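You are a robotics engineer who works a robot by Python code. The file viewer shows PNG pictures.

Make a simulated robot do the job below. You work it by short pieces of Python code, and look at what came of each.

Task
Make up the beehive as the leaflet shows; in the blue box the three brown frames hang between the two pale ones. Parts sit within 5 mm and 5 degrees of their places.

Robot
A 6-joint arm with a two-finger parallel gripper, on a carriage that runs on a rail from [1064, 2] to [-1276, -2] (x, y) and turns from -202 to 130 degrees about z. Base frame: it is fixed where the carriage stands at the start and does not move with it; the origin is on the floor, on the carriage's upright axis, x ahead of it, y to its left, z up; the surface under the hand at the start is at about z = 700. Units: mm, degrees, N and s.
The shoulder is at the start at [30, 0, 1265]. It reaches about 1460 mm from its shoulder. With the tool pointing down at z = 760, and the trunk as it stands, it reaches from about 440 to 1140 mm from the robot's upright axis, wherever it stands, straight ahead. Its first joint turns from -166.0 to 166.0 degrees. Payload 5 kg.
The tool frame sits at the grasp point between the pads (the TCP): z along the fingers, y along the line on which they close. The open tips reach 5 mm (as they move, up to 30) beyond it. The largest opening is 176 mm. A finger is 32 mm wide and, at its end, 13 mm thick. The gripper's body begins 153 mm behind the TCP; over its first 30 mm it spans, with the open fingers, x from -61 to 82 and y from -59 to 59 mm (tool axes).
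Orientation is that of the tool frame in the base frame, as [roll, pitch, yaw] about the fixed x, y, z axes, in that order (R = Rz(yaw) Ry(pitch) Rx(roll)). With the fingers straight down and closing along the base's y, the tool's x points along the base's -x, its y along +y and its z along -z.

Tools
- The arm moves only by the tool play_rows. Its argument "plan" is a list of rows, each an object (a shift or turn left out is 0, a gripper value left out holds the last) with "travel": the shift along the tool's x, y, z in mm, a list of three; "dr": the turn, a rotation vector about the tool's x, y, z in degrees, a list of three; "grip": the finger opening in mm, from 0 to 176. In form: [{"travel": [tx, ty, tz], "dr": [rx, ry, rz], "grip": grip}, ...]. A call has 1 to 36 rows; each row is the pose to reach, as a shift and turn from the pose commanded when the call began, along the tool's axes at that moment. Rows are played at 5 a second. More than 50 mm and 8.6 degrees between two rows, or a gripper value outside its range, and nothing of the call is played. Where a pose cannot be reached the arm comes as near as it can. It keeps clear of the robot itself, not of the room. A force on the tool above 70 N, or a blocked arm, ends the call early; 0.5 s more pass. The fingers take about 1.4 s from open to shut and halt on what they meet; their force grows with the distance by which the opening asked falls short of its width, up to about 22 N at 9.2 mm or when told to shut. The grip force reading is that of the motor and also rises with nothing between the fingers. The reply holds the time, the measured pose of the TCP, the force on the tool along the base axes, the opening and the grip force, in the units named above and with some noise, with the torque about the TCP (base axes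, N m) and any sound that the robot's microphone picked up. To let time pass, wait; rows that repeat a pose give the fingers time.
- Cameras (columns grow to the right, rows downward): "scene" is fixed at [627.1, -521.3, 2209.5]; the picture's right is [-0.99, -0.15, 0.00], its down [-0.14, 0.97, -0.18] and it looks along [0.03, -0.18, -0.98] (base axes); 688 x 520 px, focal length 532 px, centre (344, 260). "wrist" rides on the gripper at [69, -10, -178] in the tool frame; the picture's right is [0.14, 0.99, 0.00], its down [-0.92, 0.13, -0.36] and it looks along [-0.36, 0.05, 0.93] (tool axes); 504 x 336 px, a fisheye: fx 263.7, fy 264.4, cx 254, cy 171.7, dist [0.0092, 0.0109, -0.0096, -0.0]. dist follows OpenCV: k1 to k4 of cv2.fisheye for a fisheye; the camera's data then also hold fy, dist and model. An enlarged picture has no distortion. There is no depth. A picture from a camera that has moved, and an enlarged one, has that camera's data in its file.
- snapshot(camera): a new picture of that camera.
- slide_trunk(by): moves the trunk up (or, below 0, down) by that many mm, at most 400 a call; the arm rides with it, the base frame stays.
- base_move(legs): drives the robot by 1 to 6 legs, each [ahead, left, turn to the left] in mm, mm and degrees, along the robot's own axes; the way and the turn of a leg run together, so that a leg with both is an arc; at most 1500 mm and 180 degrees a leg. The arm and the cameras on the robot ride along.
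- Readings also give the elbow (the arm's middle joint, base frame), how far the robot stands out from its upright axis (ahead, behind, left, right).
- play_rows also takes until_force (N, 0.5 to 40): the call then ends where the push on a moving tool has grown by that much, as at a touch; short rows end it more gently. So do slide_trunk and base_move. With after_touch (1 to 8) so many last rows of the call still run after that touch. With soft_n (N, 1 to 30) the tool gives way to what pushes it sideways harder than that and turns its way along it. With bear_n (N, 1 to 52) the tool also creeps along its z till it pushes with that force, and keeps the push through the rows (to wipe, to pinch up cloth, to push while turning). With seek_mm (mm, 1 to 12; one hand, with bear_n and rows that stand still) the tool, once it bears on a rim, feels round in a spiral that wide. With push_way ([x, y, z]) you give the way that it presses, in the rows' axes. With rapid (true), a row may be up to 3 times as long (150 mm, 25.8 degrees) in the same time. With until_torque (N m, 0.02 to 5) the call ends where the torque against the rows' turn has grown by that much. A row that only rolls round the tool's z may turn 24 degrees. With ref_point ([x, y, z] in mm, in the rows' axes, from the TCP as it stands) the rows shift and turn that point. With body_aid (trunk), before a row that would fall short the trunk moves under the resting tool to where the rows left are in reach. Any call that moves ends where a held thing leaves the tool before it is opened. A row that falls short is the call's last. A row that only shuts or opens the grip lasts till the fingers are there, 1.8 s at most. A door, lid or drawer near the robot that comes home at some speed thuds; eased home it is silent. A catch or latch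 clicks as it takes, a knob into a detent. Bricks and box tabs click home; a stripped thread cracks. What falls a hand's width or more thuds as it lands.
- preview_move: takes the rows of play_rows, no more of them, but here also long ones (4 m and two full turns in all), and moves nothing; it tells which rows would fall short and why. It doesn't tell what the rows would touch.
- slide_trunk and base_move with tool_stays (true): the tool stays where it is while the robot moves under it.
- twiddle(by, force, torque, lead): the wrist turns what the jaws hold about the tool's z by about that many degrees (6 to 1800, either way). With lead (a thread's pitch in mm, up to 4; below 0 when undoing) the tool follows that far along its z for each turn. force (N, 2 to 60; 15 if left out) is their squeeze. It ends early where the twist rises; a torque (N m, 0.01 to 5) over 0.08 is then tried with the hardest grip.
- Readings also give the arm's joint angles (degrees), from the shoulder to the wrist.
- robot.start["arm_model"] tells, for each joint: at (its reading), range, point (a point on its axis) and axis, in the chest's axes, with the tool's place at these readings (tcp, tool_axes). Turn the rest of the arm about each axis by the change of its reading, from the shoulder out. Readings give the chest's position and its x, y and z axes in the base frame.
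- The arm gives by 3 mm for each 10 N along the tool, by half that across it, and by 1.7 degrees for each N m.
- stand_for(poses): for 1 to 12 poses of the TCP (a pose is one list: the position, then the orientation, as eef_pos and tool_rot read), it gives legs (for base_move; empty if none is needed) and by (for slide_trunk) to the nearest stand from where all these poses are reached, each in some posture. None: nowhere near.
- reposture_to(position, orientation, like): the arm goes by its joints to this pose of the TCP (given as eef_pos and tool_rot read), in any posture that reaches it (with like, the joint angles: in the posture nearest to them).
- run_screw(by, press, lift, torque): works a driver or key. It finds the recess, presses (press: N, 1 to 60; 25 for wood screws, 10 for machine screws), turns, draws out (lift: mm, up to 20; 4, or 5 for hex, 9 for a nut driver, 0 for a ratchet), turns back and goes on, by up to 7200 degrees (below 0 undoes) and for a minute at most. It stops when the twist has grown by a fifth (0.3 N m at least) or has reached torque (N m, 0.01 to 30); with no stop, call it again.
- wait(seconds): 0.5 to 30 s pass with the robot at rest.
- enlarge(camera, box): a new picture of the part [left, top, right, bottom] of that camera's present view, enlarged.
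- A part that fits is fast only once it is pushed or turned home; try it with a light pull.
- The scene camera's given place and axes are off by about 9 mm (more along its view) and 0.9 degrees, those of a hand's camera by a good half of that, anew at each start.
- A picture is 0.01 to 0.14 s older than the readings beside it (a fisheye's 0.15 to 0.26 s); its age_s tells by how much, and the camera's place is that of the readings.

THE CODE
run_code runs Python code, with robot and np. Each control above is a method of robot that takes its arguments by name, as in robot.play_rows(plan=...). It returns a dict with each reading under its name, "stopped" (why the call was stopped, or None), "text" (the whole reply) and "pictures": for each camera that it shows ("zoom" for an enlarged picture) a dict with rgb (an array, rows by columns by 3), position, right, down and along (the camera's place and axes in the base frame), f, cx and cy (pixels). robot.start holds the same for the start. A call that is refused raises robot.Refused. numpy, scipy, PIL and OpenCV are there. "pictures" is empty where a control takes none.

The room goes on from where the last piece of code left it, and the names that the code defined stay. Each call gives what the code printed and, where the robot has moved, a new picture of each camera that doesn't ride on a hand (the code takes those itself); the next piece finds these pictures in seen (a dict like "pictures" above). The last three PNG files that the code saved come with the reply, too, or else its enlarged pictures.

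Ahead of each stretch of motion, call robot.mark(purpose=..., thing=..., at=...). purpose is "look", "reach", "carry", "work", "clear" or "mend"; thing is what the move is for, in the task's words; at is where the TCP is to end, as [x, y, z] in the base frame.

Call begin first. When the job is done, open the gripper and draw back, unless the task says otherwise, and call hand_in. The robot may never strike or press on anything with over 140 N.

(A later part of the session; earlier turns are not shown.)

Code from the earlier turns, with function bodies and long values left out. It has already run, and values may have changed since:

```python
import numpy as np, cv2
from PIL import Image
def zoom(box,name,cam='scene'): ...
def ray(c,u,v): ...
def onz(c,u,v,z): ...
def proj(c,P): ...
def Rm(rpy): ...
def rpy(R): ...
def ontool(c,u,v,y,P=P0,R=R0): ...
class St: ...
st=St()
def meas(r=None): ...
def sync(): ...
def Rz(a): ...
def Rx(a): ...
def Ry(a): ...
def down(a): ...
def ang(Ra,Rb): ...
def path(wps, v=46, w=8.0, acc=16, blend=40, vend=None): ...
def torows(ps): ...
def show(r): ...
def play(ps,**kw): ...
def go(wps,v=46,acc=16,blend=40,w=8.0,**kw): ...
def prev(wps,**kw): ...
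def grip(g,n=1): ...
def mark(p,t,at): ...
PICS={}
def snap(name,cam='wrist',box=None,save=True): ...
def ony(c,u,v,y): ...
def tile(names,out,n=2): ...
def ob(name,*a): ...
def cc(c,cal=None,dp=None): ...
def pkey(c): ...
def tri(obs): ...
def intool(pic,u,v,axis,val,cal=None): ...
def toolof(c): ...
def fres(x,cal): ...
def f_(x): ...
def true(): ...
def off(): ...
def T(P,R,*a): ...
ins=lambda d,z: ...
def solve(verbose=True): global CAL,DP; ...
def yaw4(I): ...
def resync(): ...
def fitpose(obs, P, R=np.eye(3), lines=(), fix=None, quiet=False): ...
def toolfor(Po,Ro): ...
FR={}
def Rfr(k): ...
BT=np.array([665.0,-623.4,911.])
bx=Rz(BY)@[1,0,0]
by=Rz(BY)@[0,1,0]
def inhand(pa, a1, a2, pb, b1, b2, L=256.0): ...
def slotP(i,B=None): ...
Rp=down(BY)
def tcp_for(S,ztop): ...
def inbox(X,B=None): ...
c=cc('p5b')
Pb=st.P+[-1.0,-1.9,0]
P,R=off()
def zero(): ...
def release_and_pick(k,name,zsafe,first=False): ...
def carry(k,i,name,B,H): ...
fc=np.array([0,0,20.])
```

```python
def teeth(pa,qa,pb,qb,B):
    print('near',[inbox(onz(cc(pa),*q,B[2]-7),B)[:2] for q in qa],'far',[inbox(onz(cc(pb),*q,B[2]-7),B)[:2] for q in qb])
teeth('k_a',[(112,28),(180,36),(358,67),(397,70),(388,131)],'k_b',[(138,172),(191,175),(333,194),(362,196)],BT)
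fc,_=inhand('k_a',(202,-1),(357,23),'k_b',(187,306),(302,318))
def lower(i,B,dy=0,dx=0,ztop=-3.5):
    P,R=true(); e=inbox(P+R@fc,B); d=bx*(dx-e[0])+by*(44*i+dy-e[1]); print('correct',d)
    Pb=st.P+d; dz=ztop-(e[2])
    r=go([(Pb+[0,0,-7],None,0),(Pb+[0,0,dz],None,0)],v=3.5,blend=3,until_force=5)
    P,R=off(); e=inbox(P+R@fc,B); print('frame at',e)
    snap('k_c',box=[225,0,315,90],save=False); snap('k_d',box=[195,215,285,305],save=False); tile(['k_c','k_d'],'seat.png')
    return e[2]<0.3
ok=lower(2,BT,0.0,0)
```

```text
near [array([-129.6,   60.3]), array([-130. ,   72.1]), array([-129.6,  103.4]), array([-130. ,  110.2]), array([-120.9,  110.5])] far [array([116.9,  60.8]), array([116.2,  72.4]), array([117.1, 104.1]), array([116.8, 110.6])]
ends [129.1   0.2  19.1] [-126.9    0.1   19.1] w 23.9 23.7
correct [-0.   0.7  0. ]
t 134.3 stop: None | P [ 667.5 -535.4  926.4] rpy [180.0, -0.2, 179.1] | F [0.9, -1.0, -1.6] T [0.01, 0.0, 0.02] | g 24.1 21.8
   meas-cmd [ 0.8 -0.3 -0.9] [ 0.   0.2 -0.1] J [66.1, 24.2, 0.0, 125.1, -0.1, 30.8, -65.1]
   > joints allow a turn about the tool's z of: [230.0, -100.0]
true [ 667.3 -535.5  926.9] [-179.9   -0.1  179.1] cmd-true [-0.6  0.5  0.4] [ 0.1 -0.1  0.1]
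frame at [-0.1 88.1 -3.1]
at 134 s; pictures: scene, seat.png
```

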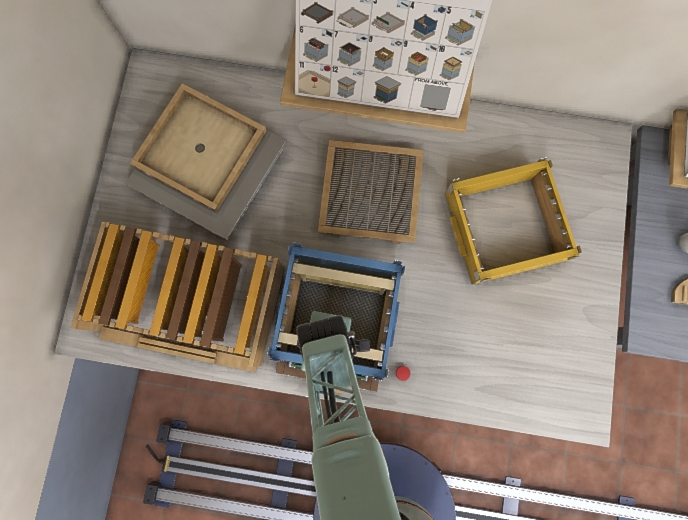

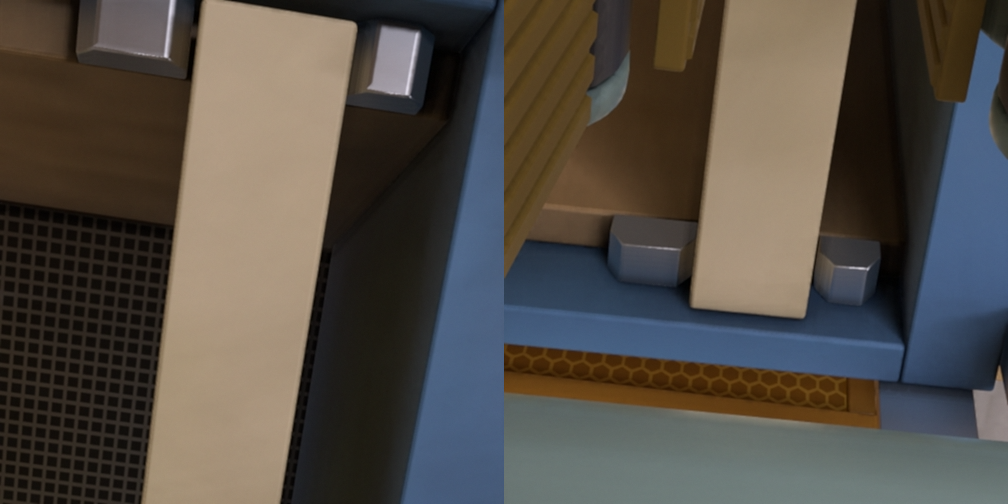

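```python
go([(st.P+[0,0,-2],None,0)],v=3)
def release_and_pick(k,name,zsafe,gopen=29):
    C=FR[k][0].copy(); C[2]=863.3
    mark('clear','frame',st.P+[0,0,45])
    grip(gopen)
    zero()
    mark('reach',name,C+[0,0,20])
    up=st.P.copy(); up[2]=zsafe
    mid=C+[0,0,0]; mid[2]=max(zsafe-25,950); mid[:2]=C[:2]+(up[:2]-C[:2])*0.12
    go([(st.P+[0,0,14],None,gopen,14),(up,None,gopen),(mid,down(-84),gopen),(C+[0,0,42],Rfr(k),gopen)],v=46,acc=12,blend=28)
    P,R=off(); st.oP*=0.6; st.oR=np.eye(3)
    r=go([T(C+[0,0,32],Rfr(k),gopen),T(C+[0,0,20],Rfr(k),gopen)],v=5,blend=3,until_force=5)
    P,R=off()
    if r['stopped'] and P[2]>C[2]+23: snap('k_stop',box=[170,100,340,230]); return False
    grip(0); off()
    if not 22<st.r['grip_width']<26: print('odd width'); snap('k_stop',box=[170,100,340,230]); return False
    return True
fc=np.array([0.5,0,19.3])
if release_and_pick(3,'brown frame',985,28.5): carry(3,-1,'brown frame',BT,138)
```

```text
t 134.8 stop: None | P [ 666.9 -534.9  924.9] rpy [179.9, -0.1, 179.2] | F [0.2, -1.0, 1.6] T [0.04, 0.0, 0.01] | g 24.1 21.8
   meas-cmd [ 0.2  0.2 -0.4] [0.1 0.1 0. ] J [66.2, 24.3, 0.0, 125.0, 0.1, 30.7, -65.4]
   > joints allow a turn about the tool's z of: [230.0, -100.0]
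t 135.6 stop: None | P [ 668.3 -537.5  924.5] rpy [179.7, 0.1, 179.2] | F [-0.5, -4.8, 2.2] T [0.12, -0.04, 0.04] | g 27.1 0.0
   meas-cmd [ 1.6 -2.4 -0.8] [ 0.3 -0.1  0. ] J [66.3, 24.5, 0.0, 124.9, 0.3, 30.8, -65.8]
   > mean force: [0.07, -2.81, 1.34]
   > joints allow a turn about the tool's z of: [230.0, -100.0]
t 139.5 stop: None | P [ 973.2 -613.3  903.8] rpy [-179.7, -0.1, 87.4] | F [0.1, 0.8, -0.6] T [-0.01, -0.02, 0.01] | g 28.2 0.1
   meas-cmd [-0.8  0.1 -1.5] [ 0.1  0.3 -0.3] J [48.5, 40.2, 0.0, 94.1, -0.3, 45.9, 44.3]
   > joints allow a turn about the tool's z of: [120.0, -210.0]
true [ 974.  -613.9  903.7] [-179.6   -0.1   87.3] cmd-true [-0.   0.5  1.6] [-0.1 -0.4  0.3]
t 141.3 stop: stopped in row 5: the force on the tool changed by as much as was asked; the commanded pose now lies on the row's line, as far along as the tool got | P [ 975.2 -615.4  884.5] rpy [-179.9, -0.1, 87.4] | F [-0.2, 0.2, -0.1] T [-0.02, 0.03, -0.01] | g 28.2 0.0
   meas-cmd [  1.2  -2.  -20.8] [ 0.1  0.1 -0.3] J [48.5, 41.4, 0.0, 94.7, -0.2, 44.0, 44.1]
   > joints allow a turn about the tool's z of: [120.0, -210.0]
   > stopped in row 5: the force on the tool changed by as much as was asked; the commanded pose now lies on the row's line, as far along as the tool got
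true [ 975.6 -613.9  883.1] [-179.9    0.    87.5] cmd-true [-0.4 -1.5  1.4] [ 0.1  0.1 -0.1]
t 142.1 stop: None | P [ 975.  -615.4  884.5] rpy [-179.8, -0.1, 87.4] | F [-2.6, -0.2, -0.9] T [-0.07, 0.06, -0.05] | g 24.0 21.6
   meas-cmd [-0.2  0.   0. ] [0.  0.1 0. ] J [48.4, 41.4, 0.0, 94.7, -0.2, 44.0, 44.2]
   > mean force: [-0.91, 0.07, 0.2]
   > joints allow a turn about the tool's z of: [120.0, -210.0]
true [ 975.5 -613.8  883.1] [-179.9    0.    87.5] cmd-true [-0.3 -1.6  1.4] [ 0.1 -0.  -0.1]
t 148.2 stop: None | P [ 664.9 -666.5  948. ] rpy [-179.9, 0.1, 179.4] | F [1.1, 0.0, -1.7] T [0.01, 0.0, 0.02] | g 24.0 21.6
   meas-cmd [-0.5  1.2 -1.3] [-0.1 -0.1  0.2] J [70.7, 30.0, 0.0, 109.0, 0.0, 40.7, -70.0]
   > joints allow a turn about the tool's z of: [240.0, -100.0]
true [ 664.9 -667.2  947.7] [-179.8    0.1  179.2] cmd-true [ 0.5 -0.6  1.6] [0.2 0.1 0. ]
frame ends [-127.9  -43.8   17. ] [128.1 -43.9  17.7]
at 148 s; pictures: scene, a.png, k_w.png
```

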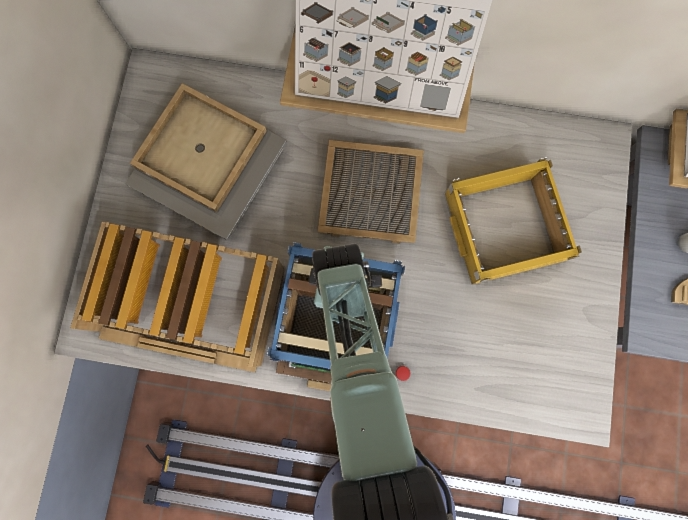

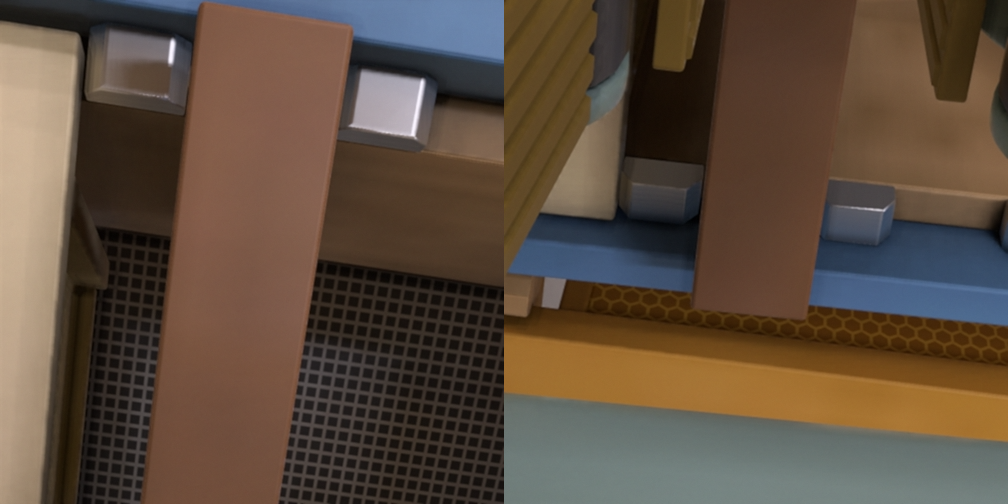

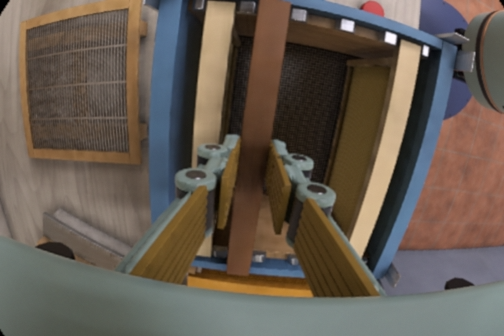

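```python
import inspect
DEP=21.6
def release_and_pick(k,name,zsafe,gopen=28.5):
    C=FR[k][0].copy(); C[2]=863.3
    mark('clear','frame',st.P+[0,0,45])
    grip(gopen)
    zero()
    mark('reach',name,C+[0,0,DEP])
    up=st.P.copy(); up[2]=zsafe
    mid=C+[0,0,0]; mid[2]=max(zsafe-25,950); mid[:2]=C[:2]+(up[:2]-C[:2])*0.12
    go([(st.P+[0,0,14],None,gopen,14),(up,None,gopen),(mid,down(-84),gopen),(C+[0,0,42],Rfr(k),gopen)],v=46,acc=12,blend=28)
    P,R=off(); st.oP*=0.5; st.oR=np.eye(3)
    r=go([T(C+[0,0,32],Rfr(k),gopen),T(C+[0,0,DEP],Rfr(k),gopen)],v=5,blend=3,until_force=6)
    P,R=off()
    if r['stopped'] and P[2]>C[2]+24: snap('k_stop',box=[170,100,340,230]); return False
    grip(0); P,R=off()
    global fc
    fc=np.array([(R.T@(C-P))[0]*0.5+0.3,0,P[2]-C[2]-0.6]); print('fc',fc)
    if not 22<st.r['grip_width']<26: print('odd width'); snap('k_stop',box=[170,100,340,230]); return False
    return True
fc,_=inhand('k_a',(199,2),(353,26),'k_b',(189,308),(303,319))
if lower(-1,BT,0,0,-4.4):
    if release_and_pick(5,'brown frame',985): carry(5,0,'brown frame',BT,138)
```

```text
ends [128.7  -0.3  19.1] [-127.3    0.5   19.1] w 23.8 23.5
correct [ 0.1 -0.3  0. ]
t 149.9 stop: None | P [ 665.2 -668.4  926.2] rpy [-179.9, 0.1, 179.4] | F [-0.2, 0.1, -1.3] T [0.0, -0.02, -0.03] | g 24.0 22.0
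   meas-cmd [-0.3 -0.4 -1.2] [-0.1 -0.1  0.2] J [70.7, 31.3, 0.0, 109.7, 0.0, 38.7, -70.0]
   > joints allow a turn about the tool's z of: [240.0, -100.0]
true [ 663.8 -668.3  928.3] [-179.7    0.   179.2] cmd-true [ 1.7  0.3 -0.9] [ 0.3 -0.  -0. ]
frame at [ -1.2 -44.9  -1.9]
t 150.7 stop: None | P [ 665.1 -668.4  926. ] rpy [-179.9, 0.1, 179.4] | F [-0.4, 0.8, -0.3] T [-0.01, -0.01, 0.0] | g 28.6 0.1
   meas-cmd [-0.4 -0.4 -1.4] [-0.1 -0.1  0.2] J [70.7, 31.3, 0.0, 109.8, 0.0, 38.7, -70.0]
   > mean force: [0.08, 0.13, -0.72]
   > joints allow a turn about the tool's z of: [240.0, -100.0]
t 154.6 stop: None | P [1060.5 -614.3  905.7] rpy [-179.8, -0.2, 88.2] | F [-0.1, 0.4, -1.0] T [-0.01, -0.05, 0.02] | g 28.6 0.1
   meas-cmd [-1.1  2.6  0.4] [0.2 0.2 0.2] J [44.3, 44.5, 0.0, 84.3, -0.1, 51.4, 47.6]
   > joints allow a turn about the tool's z of: [120.0, -220.0]
true [1062.9 -613.9  907.3] [-179.8    0.    88.3] cmd-true [-1.3 -3.1 -2. ] [ 0.  -0.2 -0.3]
t 156.0 stop: None | P [1060.3 -616.8  884. ] rpy [-180.0, 0.0, 88.4] | F [0.2, 0.9, 0.0] T [-0.01, -0.04, -0.01] | g 28.6 0.0
   meas-cmd [-0.7  1.7  0.1] [0.  0.  0.4] J [44.5, 45.6, 0.0, 85.0, 0.1, 49.5, 47.2]
   > joints allow a turn about the tool's z of: [120.0, -220.0]
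true [1059.6 -617.6  884.6] [-179.8   -0.    88.3] cmd-true [ 1.3 -0.8 -0.7] [-0.  -0.2 -0.2]
t 156.5 stop: None | P [1060.3 -616.6  883.9] rpy [179.8, 0.0, 88.1] | F [2.2, 0.5, 0.7] T [-0.01, -0.01, -0.2] | g 24.3 21.9
   meas-cmd [-0.7  1.9  0. ] [-0.  -0.2  0.1] J [44.5, 45.6, 0.0, 85.0, 0.1, 49.4, 47.4]
   > mean force: [0.97, -0.38, 0.22]
   > joints allow a turn about the tool's z of: [120.0, -220.0]
true [1060.4 -617.9  883.8] [180.   0.  88.] cmd-true [ 0.5 -0.6  0.1] [0. 0. 0.]
fc [ 0.8  0.  19.9]
t 162.9 stop: None | P [ 666.6 -623.1  949.4] rpy [-179.8, 0.1, 179.3] | F [0.0, -0.4, -2.2] T [0.0, 0.0, -0.03] | g 24.0 21.1
   meas-cmd [ 0.3  0.6 -0.5] [-0.2 -0.1  0.1] J [69.4, 27.3, 0.0, 114.4, 0.1, 38.1, -68.7]
   > joints allow a turn about the tool's z of: [240.0, -100.0]
true [ 665.2 -623.4  949.7] [-179.7    0.1  179.2] cmd-true [ 1.1 -0.3  0.2] [ 0.3  0.1 -0. ]
frame ends [-128.6   -0.2   18.7] [127.4  -0.1  18.9]
at 163 s; pictures: scene, seat.png, a.png, k_w.png
```

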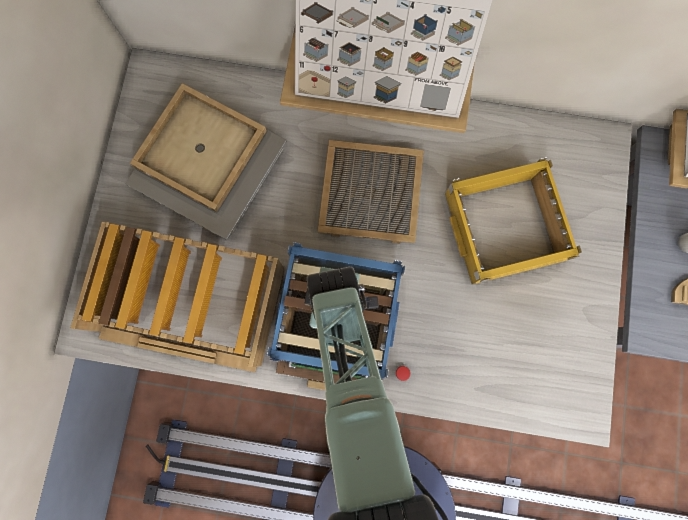

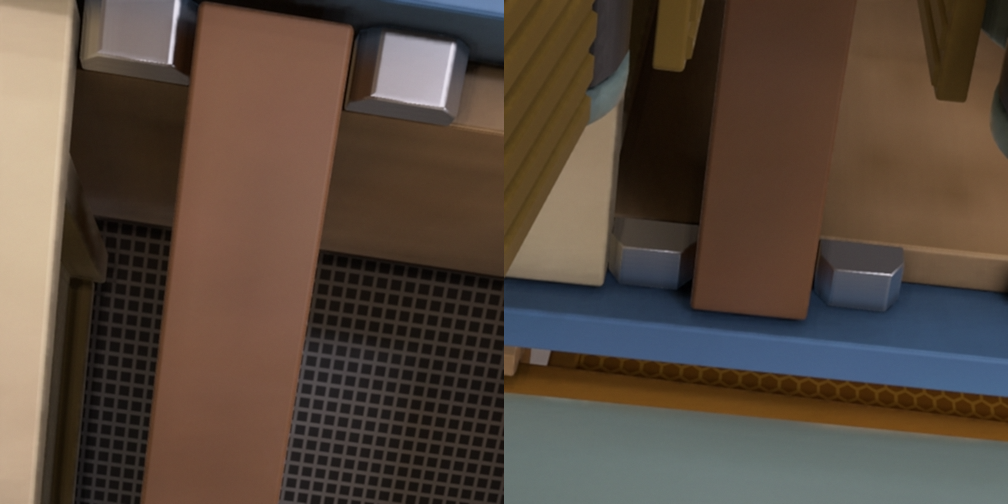

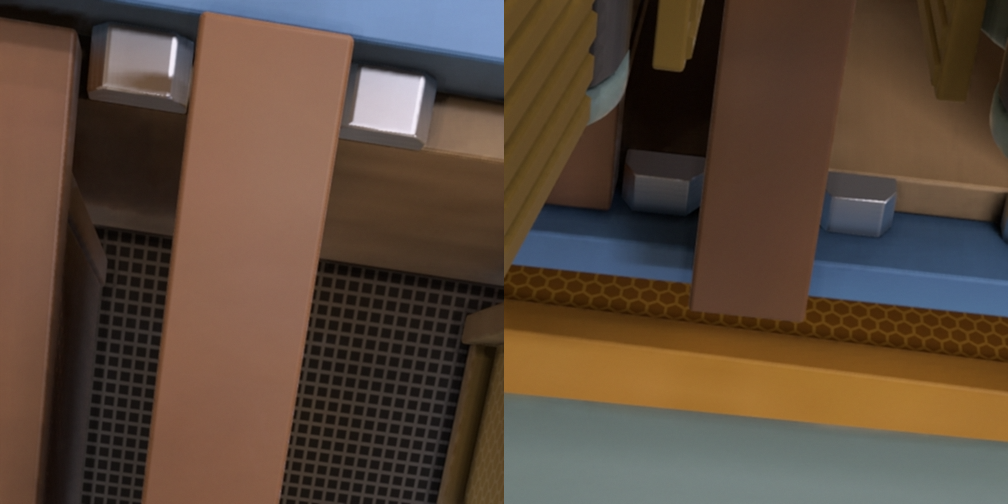

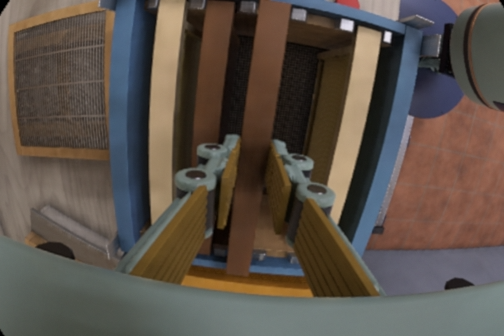

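```python
fc,_=inhand('k_a',(201,12),(354,36),'k_b',(188,310),(302,321))
def est():
    P1,R1=true(); P2,_=meas(); return (P1+P2+2*st.P)/4,st.R
def lower(i,B,dy=0,dx=0,ztop=-4.6):
    P,R=est(); e=inbox(P+R@fc,B); d=bx*(dx-e[0])+by*(44*i+dy-e[1]); print('correct',d)
    Pb=st.P+d; dz=ztop-(e[2])
    r=go([(Pb+[0,0,-7],None,0),(Pb+[0,0,dz],None,0)],v=3.5,blend=3,until_force=6)
    P,R=est(); e=inbox(P+R@fc,B); print('frame at',e)
    snap('k_c',box=[225,0,315,90],save=False); snap('k_d',box=[195,215,285,305],save=False); tile(['k_c','k_d'],'seat.png')
    return e[2]<-1.5
if lower(0,BT):
    if release_and_pick(9,'brown frame',985): carry(9,1,'brown frame',BT,138)
```

```text
ends [127.6   0.2  19.7] [-128.4    0.4   19.7] w 23.7 23.6
correct [-1.5 -0.2 -0. ]
t 164.6 stop: None | P [ 664.3 -624.2  925.2] rpy [-179.9, 0.0, 179.3] | F [-0.6, 0.1, -1.3] T [0.07, 0.18, -0.01] | g 24.0 21.5
   meas-cmd [-0.5 -0.3 -1. ] [-0.1  0.   0.1] J [69.5, 29.0, 0.0, 115.2, -0.1, 35.7, -68.6]
   > joints allow a turn about the tool's z of: [240.0, -100.0]
frame at [-0.1 -0.1 -4.9]
t 165.4 stop: None | P [ 664.3 -624.2  925.2] rpy [-179.8, 0.0, 179.3] | F [-0.4, 0.5, 0.3] T [0.01, 0.01, -0.01] | g 28.6 0.0
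   meas-cmd [-0.5 -0.3 -1. ] [-0.2  0.   0.1] J [69.4, 28.9, 0.0, 115.2, -0.2, 35.6, -68.5]
   > mean force: [0.07, 0.14, -0.17]
   > joints allow a turn about the tool's z of: [240.0, -100.0]
t 169.5 stop: None | P [1236.9 -623.8  906.3] rpy [180.0, 0.0, 87.9] | F [0.1, 0.0, 0.3] T [0.0, 0.03, -0.04] | g 28.6 0.0
   meas-cmd [-0.8  1.5  1. ] [-0.   0.   0.3] J [37.7, 57.1, 0.0, 56.0, 0.0, 66.9, 54.3]
   > joints allow a turn about the tool's z of: [110.0, -220.0]
true [1237.5 -623.2  905.8] [-180.    -0.    87.9] cmd-true [ 0.2 -2.1 -0.5] [-0.  -0.  -0.3]
t 171.0 stop: None | P [1237.3 -624.2  885.8] rpy [179.9, 0.0, 88.0] | F [-0.1, -0.1, -0.2] T [-0.03, -0.02, 0.0] | g 28.6 0.0
   meas-cmd [-0.5  2.2  1.1] [-0.  -0.1  0.4] J [37.8, 57.8, 0.0, 57.1, 0.1, 65.0, 54.1]
   > joints allow a turn about the tool's z of: [110.0, -220.0]
true [1237.1 -623.5  884.9] [179.9   0.   88. ] cmd-true [ 0.7 -2.9 -0.2] [ 0.   0.1 -0.4]
t 171.5 stop: None | P [1237.3 -624.   885.4] rpy [179.9, 0.0, 88.0] | F [-0.8, -1.2, 0.9] T [0.0, 0.03, -0.03] | g 24.1 21.9
   meas-cmd [-0.5  2.4  0.7] [-0.  -0.1  0.4] J [37.8, 57.9, 0.0, 56.9, 0.1, 65.1, 54.2]
   > mean force: [-0.15, 0.02, 0.03]
   > joints allow a turn about the tool's z of: [110.0, -220.0]
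true [1238.2 -624.4  885.6] [179.9  -0.1  87.9] cmd-true [-0.4 -2.  -1. ] [-0.1  0.1 -0.3]
fc [-0.2  0.  21.7]
t 178.8 stop: None | P [ 666.  -579.7  949.8] rpy [-180.0, 0.1, 179.4] | F [-0.1, -0.1, -2.5] T [-0.03, 0.0, 0.0] | g 24.1 21.8
   meas-cmd [ 0.1  0.  -1.9] [-0.  -0.1  0.2] J [68.0, 24.8, 0.0, 119.2, 0.0, 35.9, -67.4]
   > joints allow a turn about the tool's z of: [240.0, -100.0]
true [ 665.3 -579.7  950.6] [-179.9   -0.1  179.4] cmd-true [ 0.7 -0.   1.1] [ 0.1 -0.1 -0.2]
frame ends [-128.2   43.1   18. ] [127.8  44.2  17.7]
at 179 s; pictures: scene, seat.png, a.png, k_w.png
```

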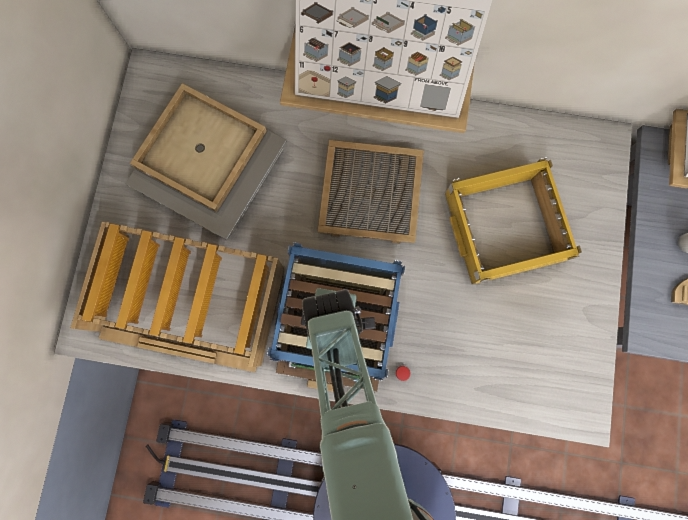

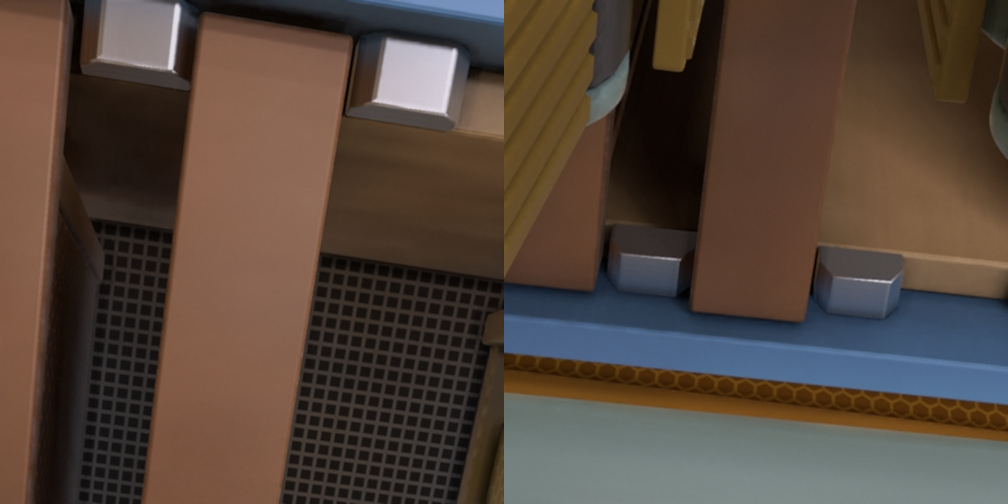

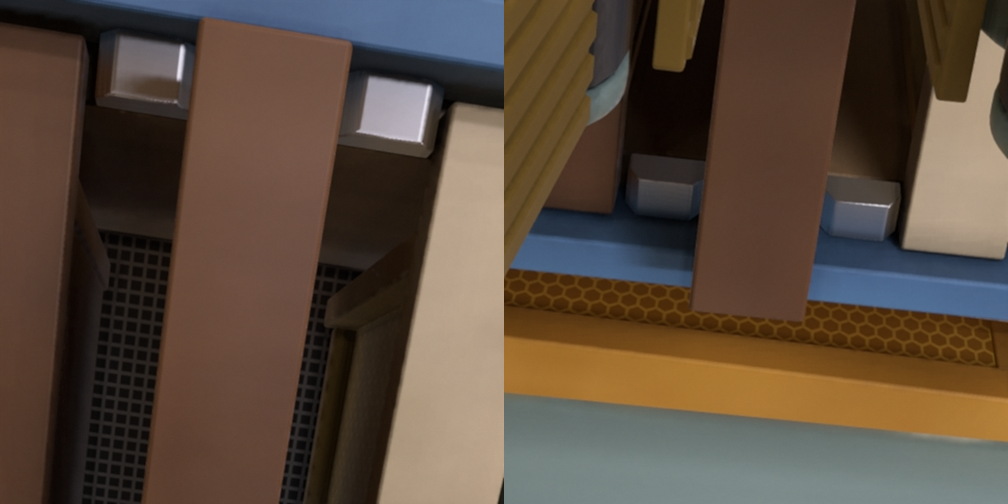

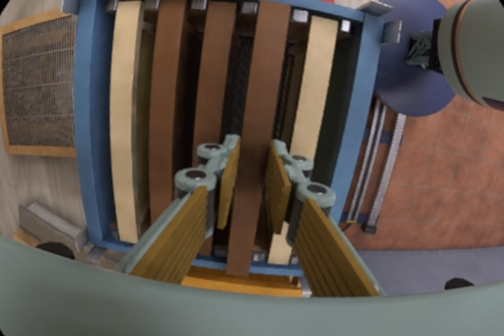

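```python
fc,_=inhand('k_a',(201,17),(352,42),'k_b',(188,310),(301,321))
ok=lower(1,BT,0.6)
snap('x1',box=[0,10,80,90],save=False); snap('x2',box=[0,100,80,180],save=False); snap('x3',box=[0,185,100,265],save=False)
snap('x4','scene',[312,132,372,177],save=False); snap('x5','scene',[372,140,432,185],save=False); snap('x6','scene',[308,200,368,245],save=False); snap('x7','scene',[368,205,428,250],save=False)
tile(['x1','x2','x3'],'a.png'); tile(['x4','x5','x6','x7'],'b.png')
```

```text
ends [127.1   0.2  20.2] [-128.9    0.3   20.2] w 23.5 23.5
correct [-1.1  0.7  0. ]
t 180.5 stop: None | P [ 664.9 -578.   925.9] rpy [179.9, 0.0, 179.4] | F [0.2, -0.3, -2.0] T [0.04, -0.01, 0.02] | g 24.1 21.2
   meas-cmd [ 0.   1.  -1.5] [ 0.1 -0.   0.2] J [68.1, 26.4, 0.0, 120.3, 0.0, 33.2, -67.5]
   > joints allow a turn about the tool's z of: [240.0, -100.0]
frame at [ 0.1 44.7 -4.4]
at 181 s; pictures: scene, seat.png, a.png, b.png
```

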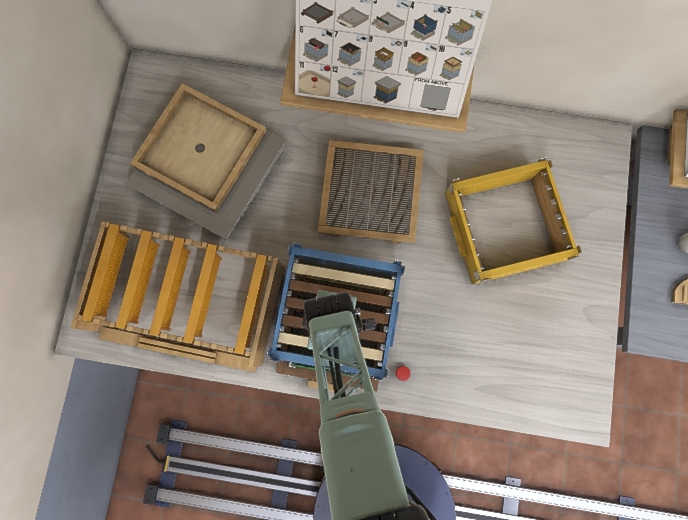

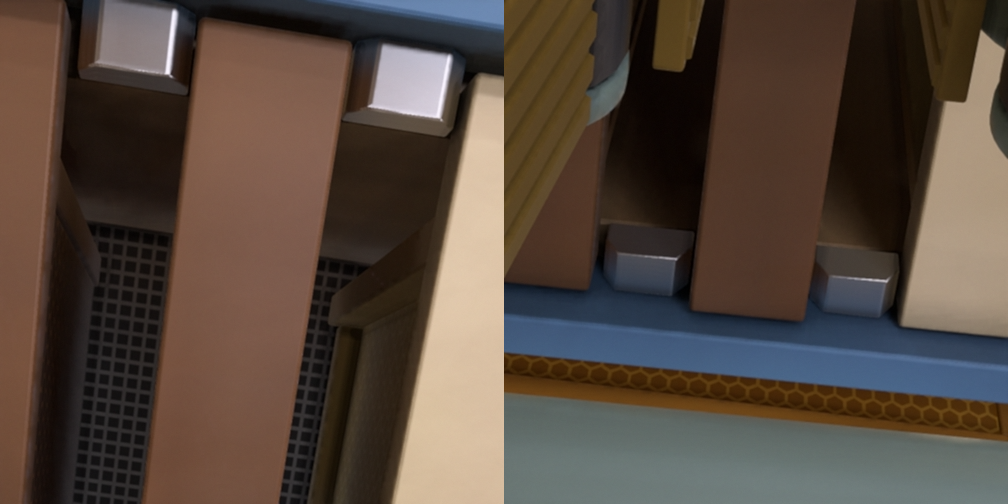

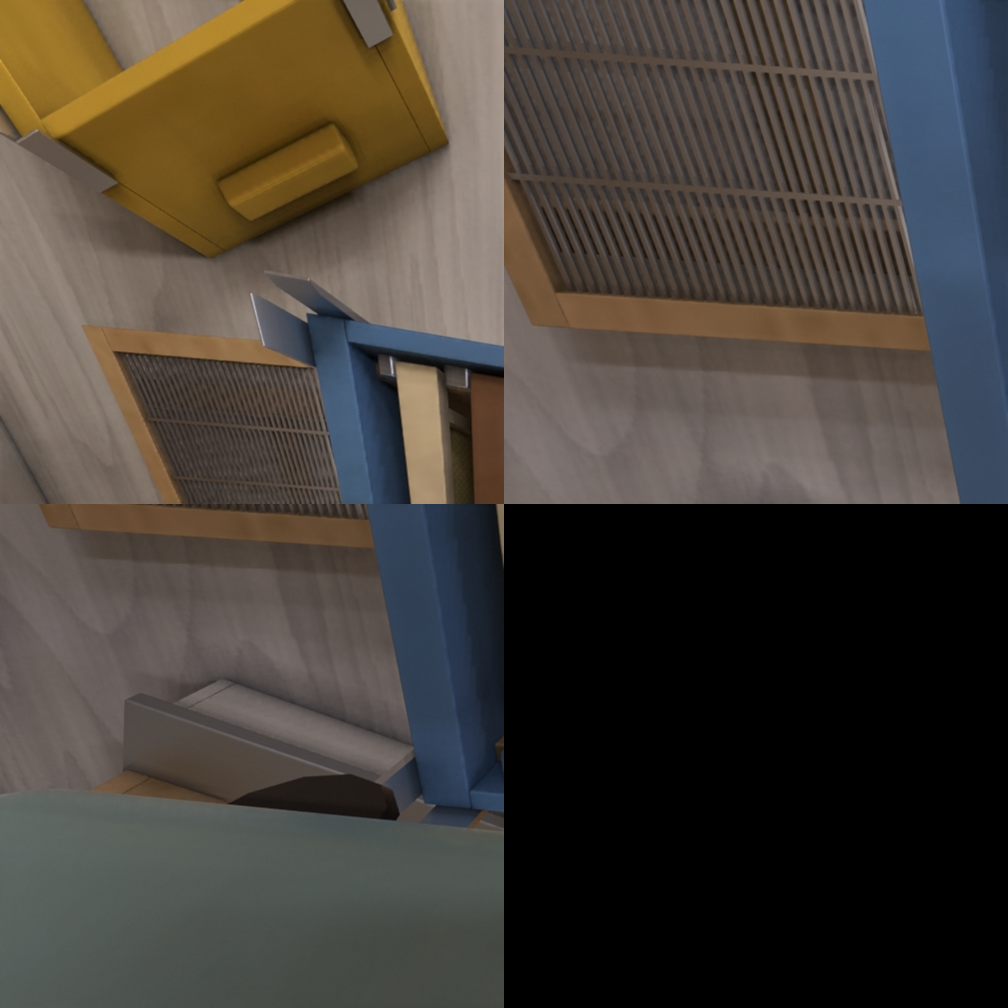

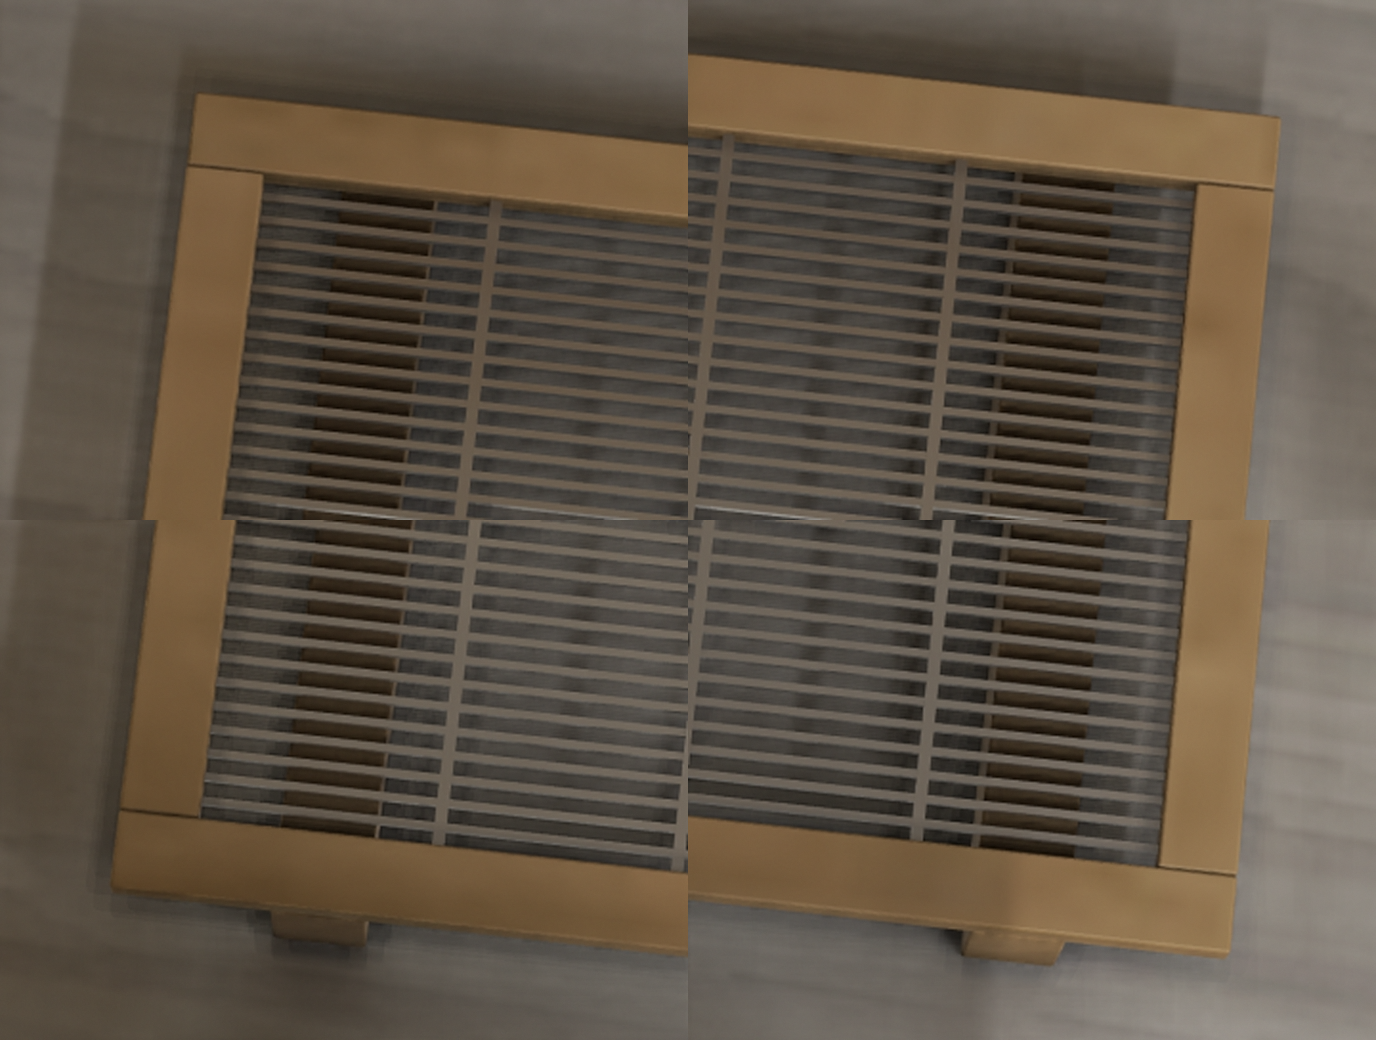

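```python
ZE=736.5
E4=[onz(cc('x4'),196,94,ZE),onz(cc('x5'),593,118,ZE),onz(cc('x7'),540,432,ZE),onz(cc('x6'),112,366,ZE)]
EC=np.mean(E4,0); EY=np.mean(yaw4(E4)); print(np.array(E4),EC,yaw4(E4),[round(np.linalg.norm(E4[i]-E4[i-1]),1) for i in range(4)])
ER=EC+Rz(EY)@[0,130,0]
mark('clear','brown frame',st.P+[0,0,45])
grip(28.5); zero()
mark('reach','queen excluder',ER+[0,0,27])
wp=[(st.P+[0,0,14],None,28.5,14),(st.P+[0,-15,68],None,28.5),(ER+[3,10,250],down(EY),27),(ER+[0,0,42],down(EY),26)]
prev(wp)
go(wp,v=42,acc=11,blend=30)
off(); snap('e1'); snap('e1a',box=[210,105,300,195]); snap('e1b',box=[215,0,305,60],save=False); snap('e1c',box=[195,225,275,295],save=False); tile(['e1b','e1c'],'a.png')
```

```text
[[  775.  -1129.5   736.5]
 [  495.5 -1144.2   736.5]
 [  482.1  -865.1   736.5]
 [  760.6  -850.8   736.5]] [ 628.3 -997.4  736.5] (np.float64(2.9818077654235395), np.float64(2.8581357994769774)) [np.float64(279.0), np.float64(279.9), np.float64(279.4), np.float64(278.9)]
t 181.3 stop: None | P [ 664.9 -577.9  926.4] rpy [-180.0, 0.0, 179.4] | F [-0.1, -0.6, -0.4] T [-0.04, 0.02, 0.02] | g 28.5 0.0
   meas-cmd [ 0.   1.1 -1. ] [-0.   0.   0.2] J [68.1, 26.4, 0.0, 120.3, 0.0, 33.2, -67.5]
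   > mean force: [-0.34, 0.11, -0.98]
   > joints allow a turn about the tool's z of: [240.0, -100.0]
every row is in reach
t 185.2 stop: None | P [ 623.5 -866.9  777.3] rpy [-179.6, 0.0, -176.8] | F [0.6, -0.3, -0.6] T [-0.02, -0.03, -0.01] | g 26.5 0.1
   meas-cmd [ 1.8  0.7 -1.2] [-0.4 -0.   0.3] J [77.5, 52.0, 0.0, 86.1, 0.1, 41.6, -80.7]
   > joints allow a turn about the tool's z of: [250.0, -90.0]
true [ 623.6 -866.8  778.6] [-179.8    0.  -176.8] cmd-true [-1.9 -0.8 -0.1] [ 0.2  0.1 -0.3]
at 185 s; pictures: scene, e1.png, e1a.png, a.png
```

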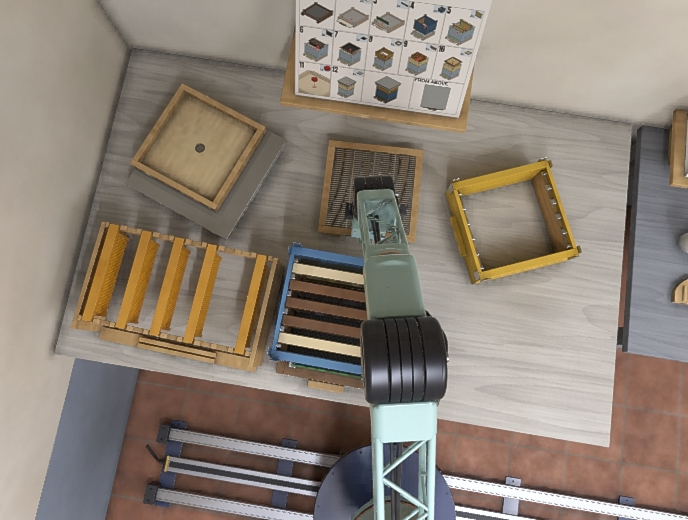

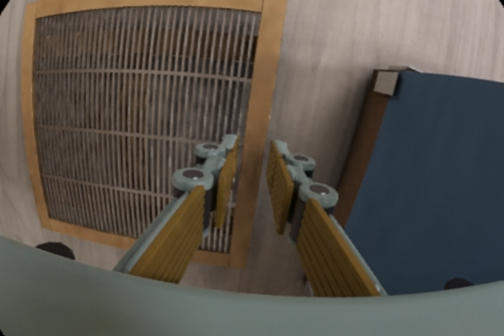

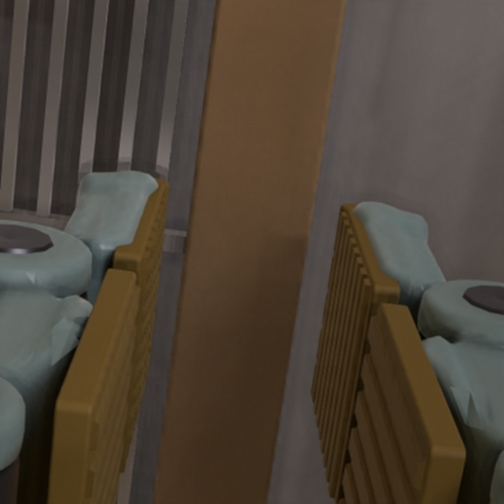

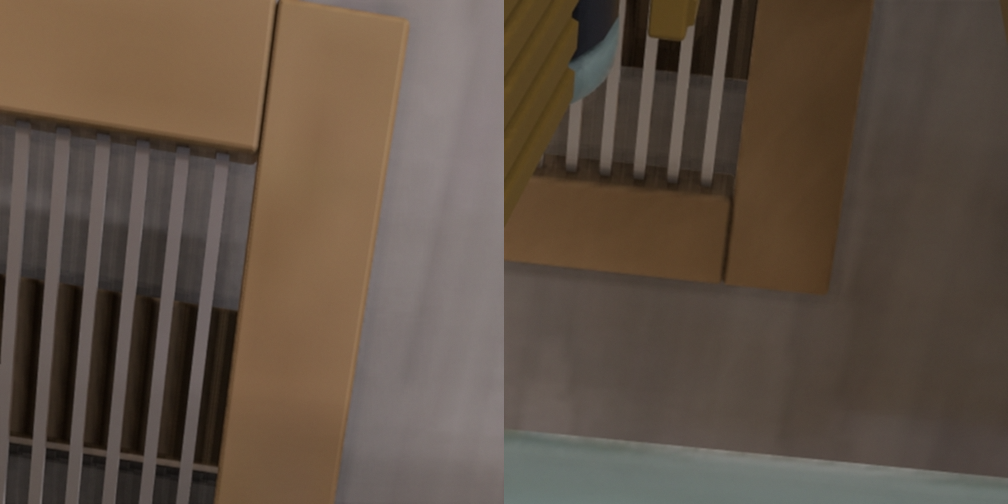

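```python
P,R=toolof(PICS['e1a']); zt_=P[2]-ZE
print([intool('e1a',*q,2,zt_) for q in [(216,0),(346,0),(156,503),(268,503)]])
print(onz(cc('e1b'),408,21,ZE),onz(cc('e1c'),324,292,ZE))
m=(intool('e1a',186,250,2,zt_)+intool('e1a',307,250,2,zt_))/2; print(m)
Pb=st.P+Rz(EY)@[-1.5,m[1],0]
R1=Rz(-0.2)@Rx(0.2)@st.R
go([(Pb+[0,0,-7],R1,26),(Pb+[0,0,-18],R1,26)],v=2,blend=2,acc=3,until_force=3)
P,R=off(); snap('e2a',box=[210,105,300,195])
```

```text
[array([41.8, -9.7, 42.1]), array([44.5, 10.3, 42.1]), array([-45.7,  -9.5,  42.1]), array([-43.1,  10.2,  42.1])]
[ 481.4 -864.6  736.5] [ 761.2 -849.5  736.5]
[ 2.5  0.3 42.1]
t 187.6 stop: stopped in row 10: the force on the tool changed by as much as was asked; the commanded pose now lies on the row's line, as far along as the tool got | P [ 619.7 -867.8  764.2] rpy [179.7, 0.1, -177.3] | F [0.1, 0.4, 0.1] T [0.01, 0.01, -0.01] | g 26.5 0.0
   meas-cmd [ -2.   -0.2 -14.3] [ 0.3 -0.1 -0.2] J [77.7, 53.0, 0.0, 85.8, 0.1, 41.3, -80.5]
   > joints allow a turn about the tool's z of: [250.0, -90.0]
   > stopped in row 10: the force on the tool changed by as much as was asked; the commanded pose now lies on the row's line, as far along as the tool got
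true [ 619.8 -869.   764.2] [ 179.9    0.1 -177.3] cmd-true [-0.1  1.2 -0. ] [0.2 0.  0. ]
at 188 s; pictures: scene, e2a.png
```

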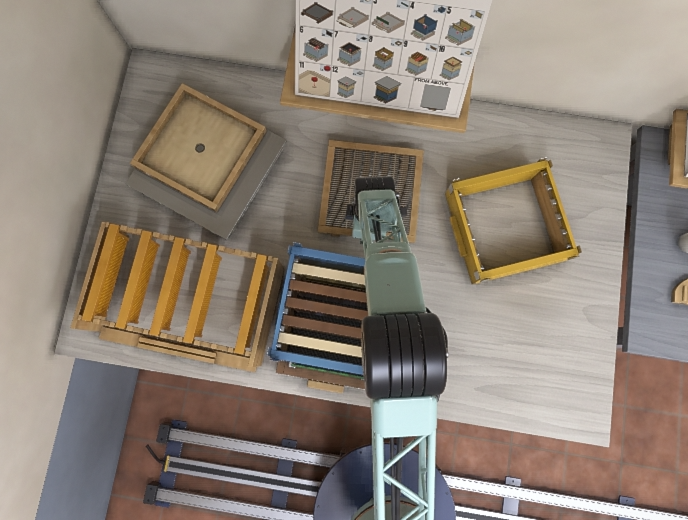

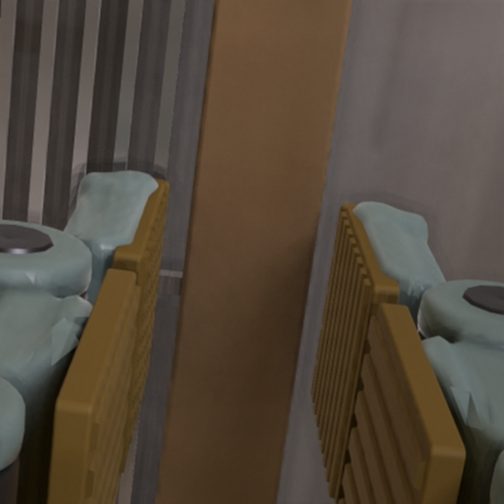

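```python
play([(st.P+[0,0,-1.0],st.R,26.)]); grip(0); Pg,Rg=off(); Pgc,Rgc=st.P.copy(),st.R.copy()
snap('e3d',box=[0,0,70,70],save=False); snap('e3e',box=[15,190,85,260],save=False)
mark('carry','queen excluder',[667,-493,945])
go([(st.P+[0,0,16],None,0)],v=2.5,acc=2)
off(); snap('e4'); snap('e4d',box=[0,0,70,70],save=False); snap('e4e',box=[15,190,85,260],save=False); tile(['e3d','e3e','e4d','e4e'],'a.png')
```

```text
t 188.2 stop: None | P [ 619.6 -867.7  764. ] rpy [-180.0, 0.0, -177.3] | F [-1.0, 0.2, 5.1] T [-0.05, -0.01, -0.01] | g 26.0 0.0
   meas-cmd [-0.1  0.1  0.8] [-0.3  0.1 -0. ] J [77.7, 53.0, 0.0, 85.9, 0.1, 41.1, -80.4]
   > joints allow a turn about the tool's z of: [250.0, -90.0]
t 188.7 stop: None | P [ 619.6 -867.6  763.9] rpy [-180.0, 0.0, -177.3] | F [-0.3, -0.1, 2.6] T [0.03, -0.02, 0.12] | g 20.0 21.2
   meas-cmd [-0.1  0.2  0.7] [-0.3  0.1 -0. ] J [77.7, 53.0, 0.0, 86.0, 0.0, 41.0, -80.4]
   > mean force: [-0.12, 0.46, 3.31]
   > joints allow a turn about the tool's z of: [250.0, -90.0]
true [ 619.8 -867.3  764. ] [-179.9    0.  -177.4] cmd-true [-0.1 -0.5 -0.8] [ 0.4 -0.1  0.1]
t 190.7 stop: stopped in row 8: the held thing left the tool; the commanded pose is now the measured one | P [ 621.4 -866.9  777.2] rpy [-180.0, 0.0, -177.3] | F [0.0, -0.4, -0.2] T [-0.01, 0.01, 0.01] | g 0.0 16.3
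   meas-cmd [ 1.7  0.9 14. ] [-0.3  0.1 -0. ] J [77.7, 52.1, 0.0, 85.9, 0.1, 42.0, -80.4]
   > joints allow a turn about the tool's z of: [250.0, -90.0]
   > stopped in row 8: the held thing left the tool; the commanded pose is now the measured one
true [ 622.  -865.8  778.7] [ 179.9   -0.  -177.3] cmd-true [-0.6 -1.1 -1.5] [-0.1 -0.   0. ]
at 191 s; pictures: scene, e4.png, a.png
```

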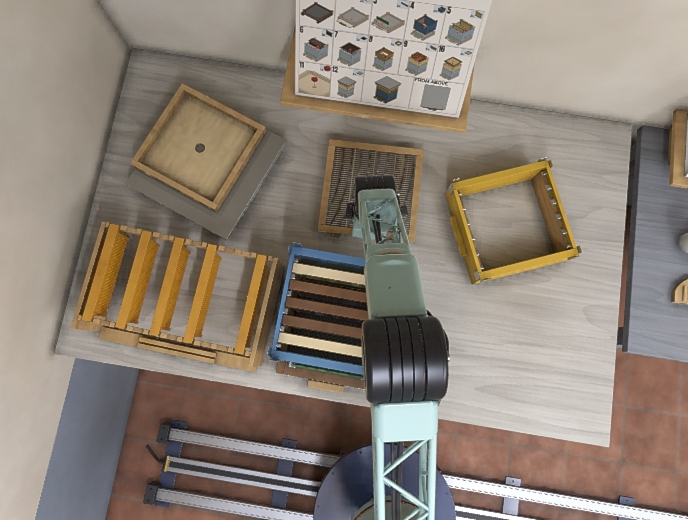

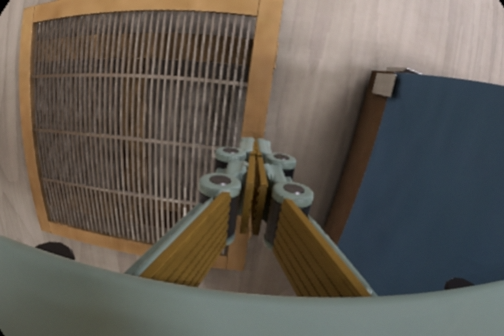

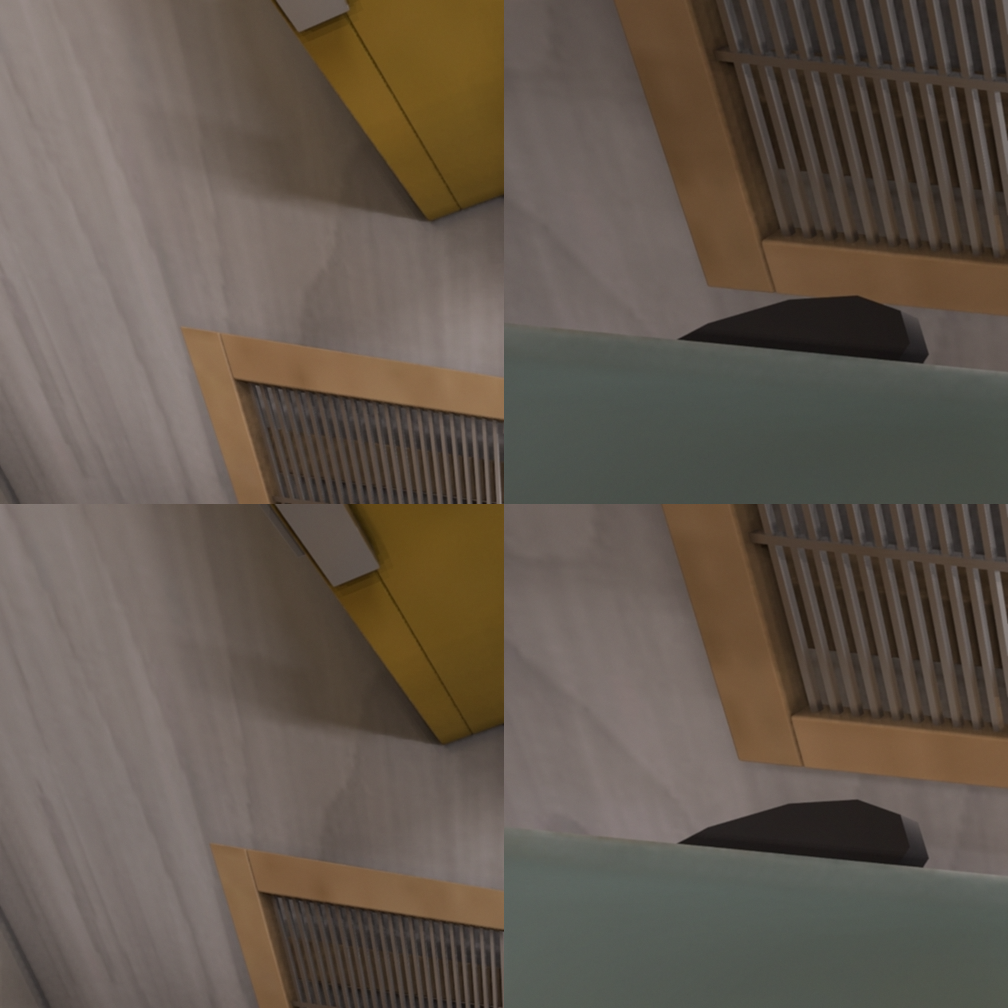

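```python
snap('c1','scene',[245,112,305,157],save=False); snap('c2','scene',[195,195,255,240],save=False); snap('c3','scene',[115,150,175,195],save=False); snap('c4','scene',[155,72,215,117],save=False)
tile(['c1','c2','c3','c4'],'a.png')
snap('x4','scene',[312,132,372,177],save=False); snap('x6','scene',[308,200,368,245],save=False); snap('x5','scene',[372,140,432,185],save=False)
tile(['x4','x5','x6'],'b.png')
print('tab top',tri([('b2',369,137),('b5a',245,135)]),tri([('b2',439,149),('b5a',259,22)]),tri([('b4',484,279),('b5c',417,194)]),tri([('b4',480,357),('b5c',487,206)]),tri([('b4',442,385),('b5c',493,249)]))
im=cv2.resize(PICS['p4r']['rgb'][60:300,40:280],None,fx=2.1,fy=2.1,interpolation=cv2.INTER_CUBIC); im2=cv2.resize(PICS['x3']['rgb'][100:340,60:300],None,fx=2.1,fy=2.1,interpolation=cv2.INTER_CUBIC)
Image.fromarray(np.hstack([im,im2])).save('c.png')
```

```text
tab top [  50.9 -665.7  892.6] [  31.6 -665.8  891.7] [  19.7 -404.6  883.8] [  19.4 -384.9  883.9] [  28.3 -376.2  883.6]
at 191 s; pictures: a.png, b.png, c.png
```

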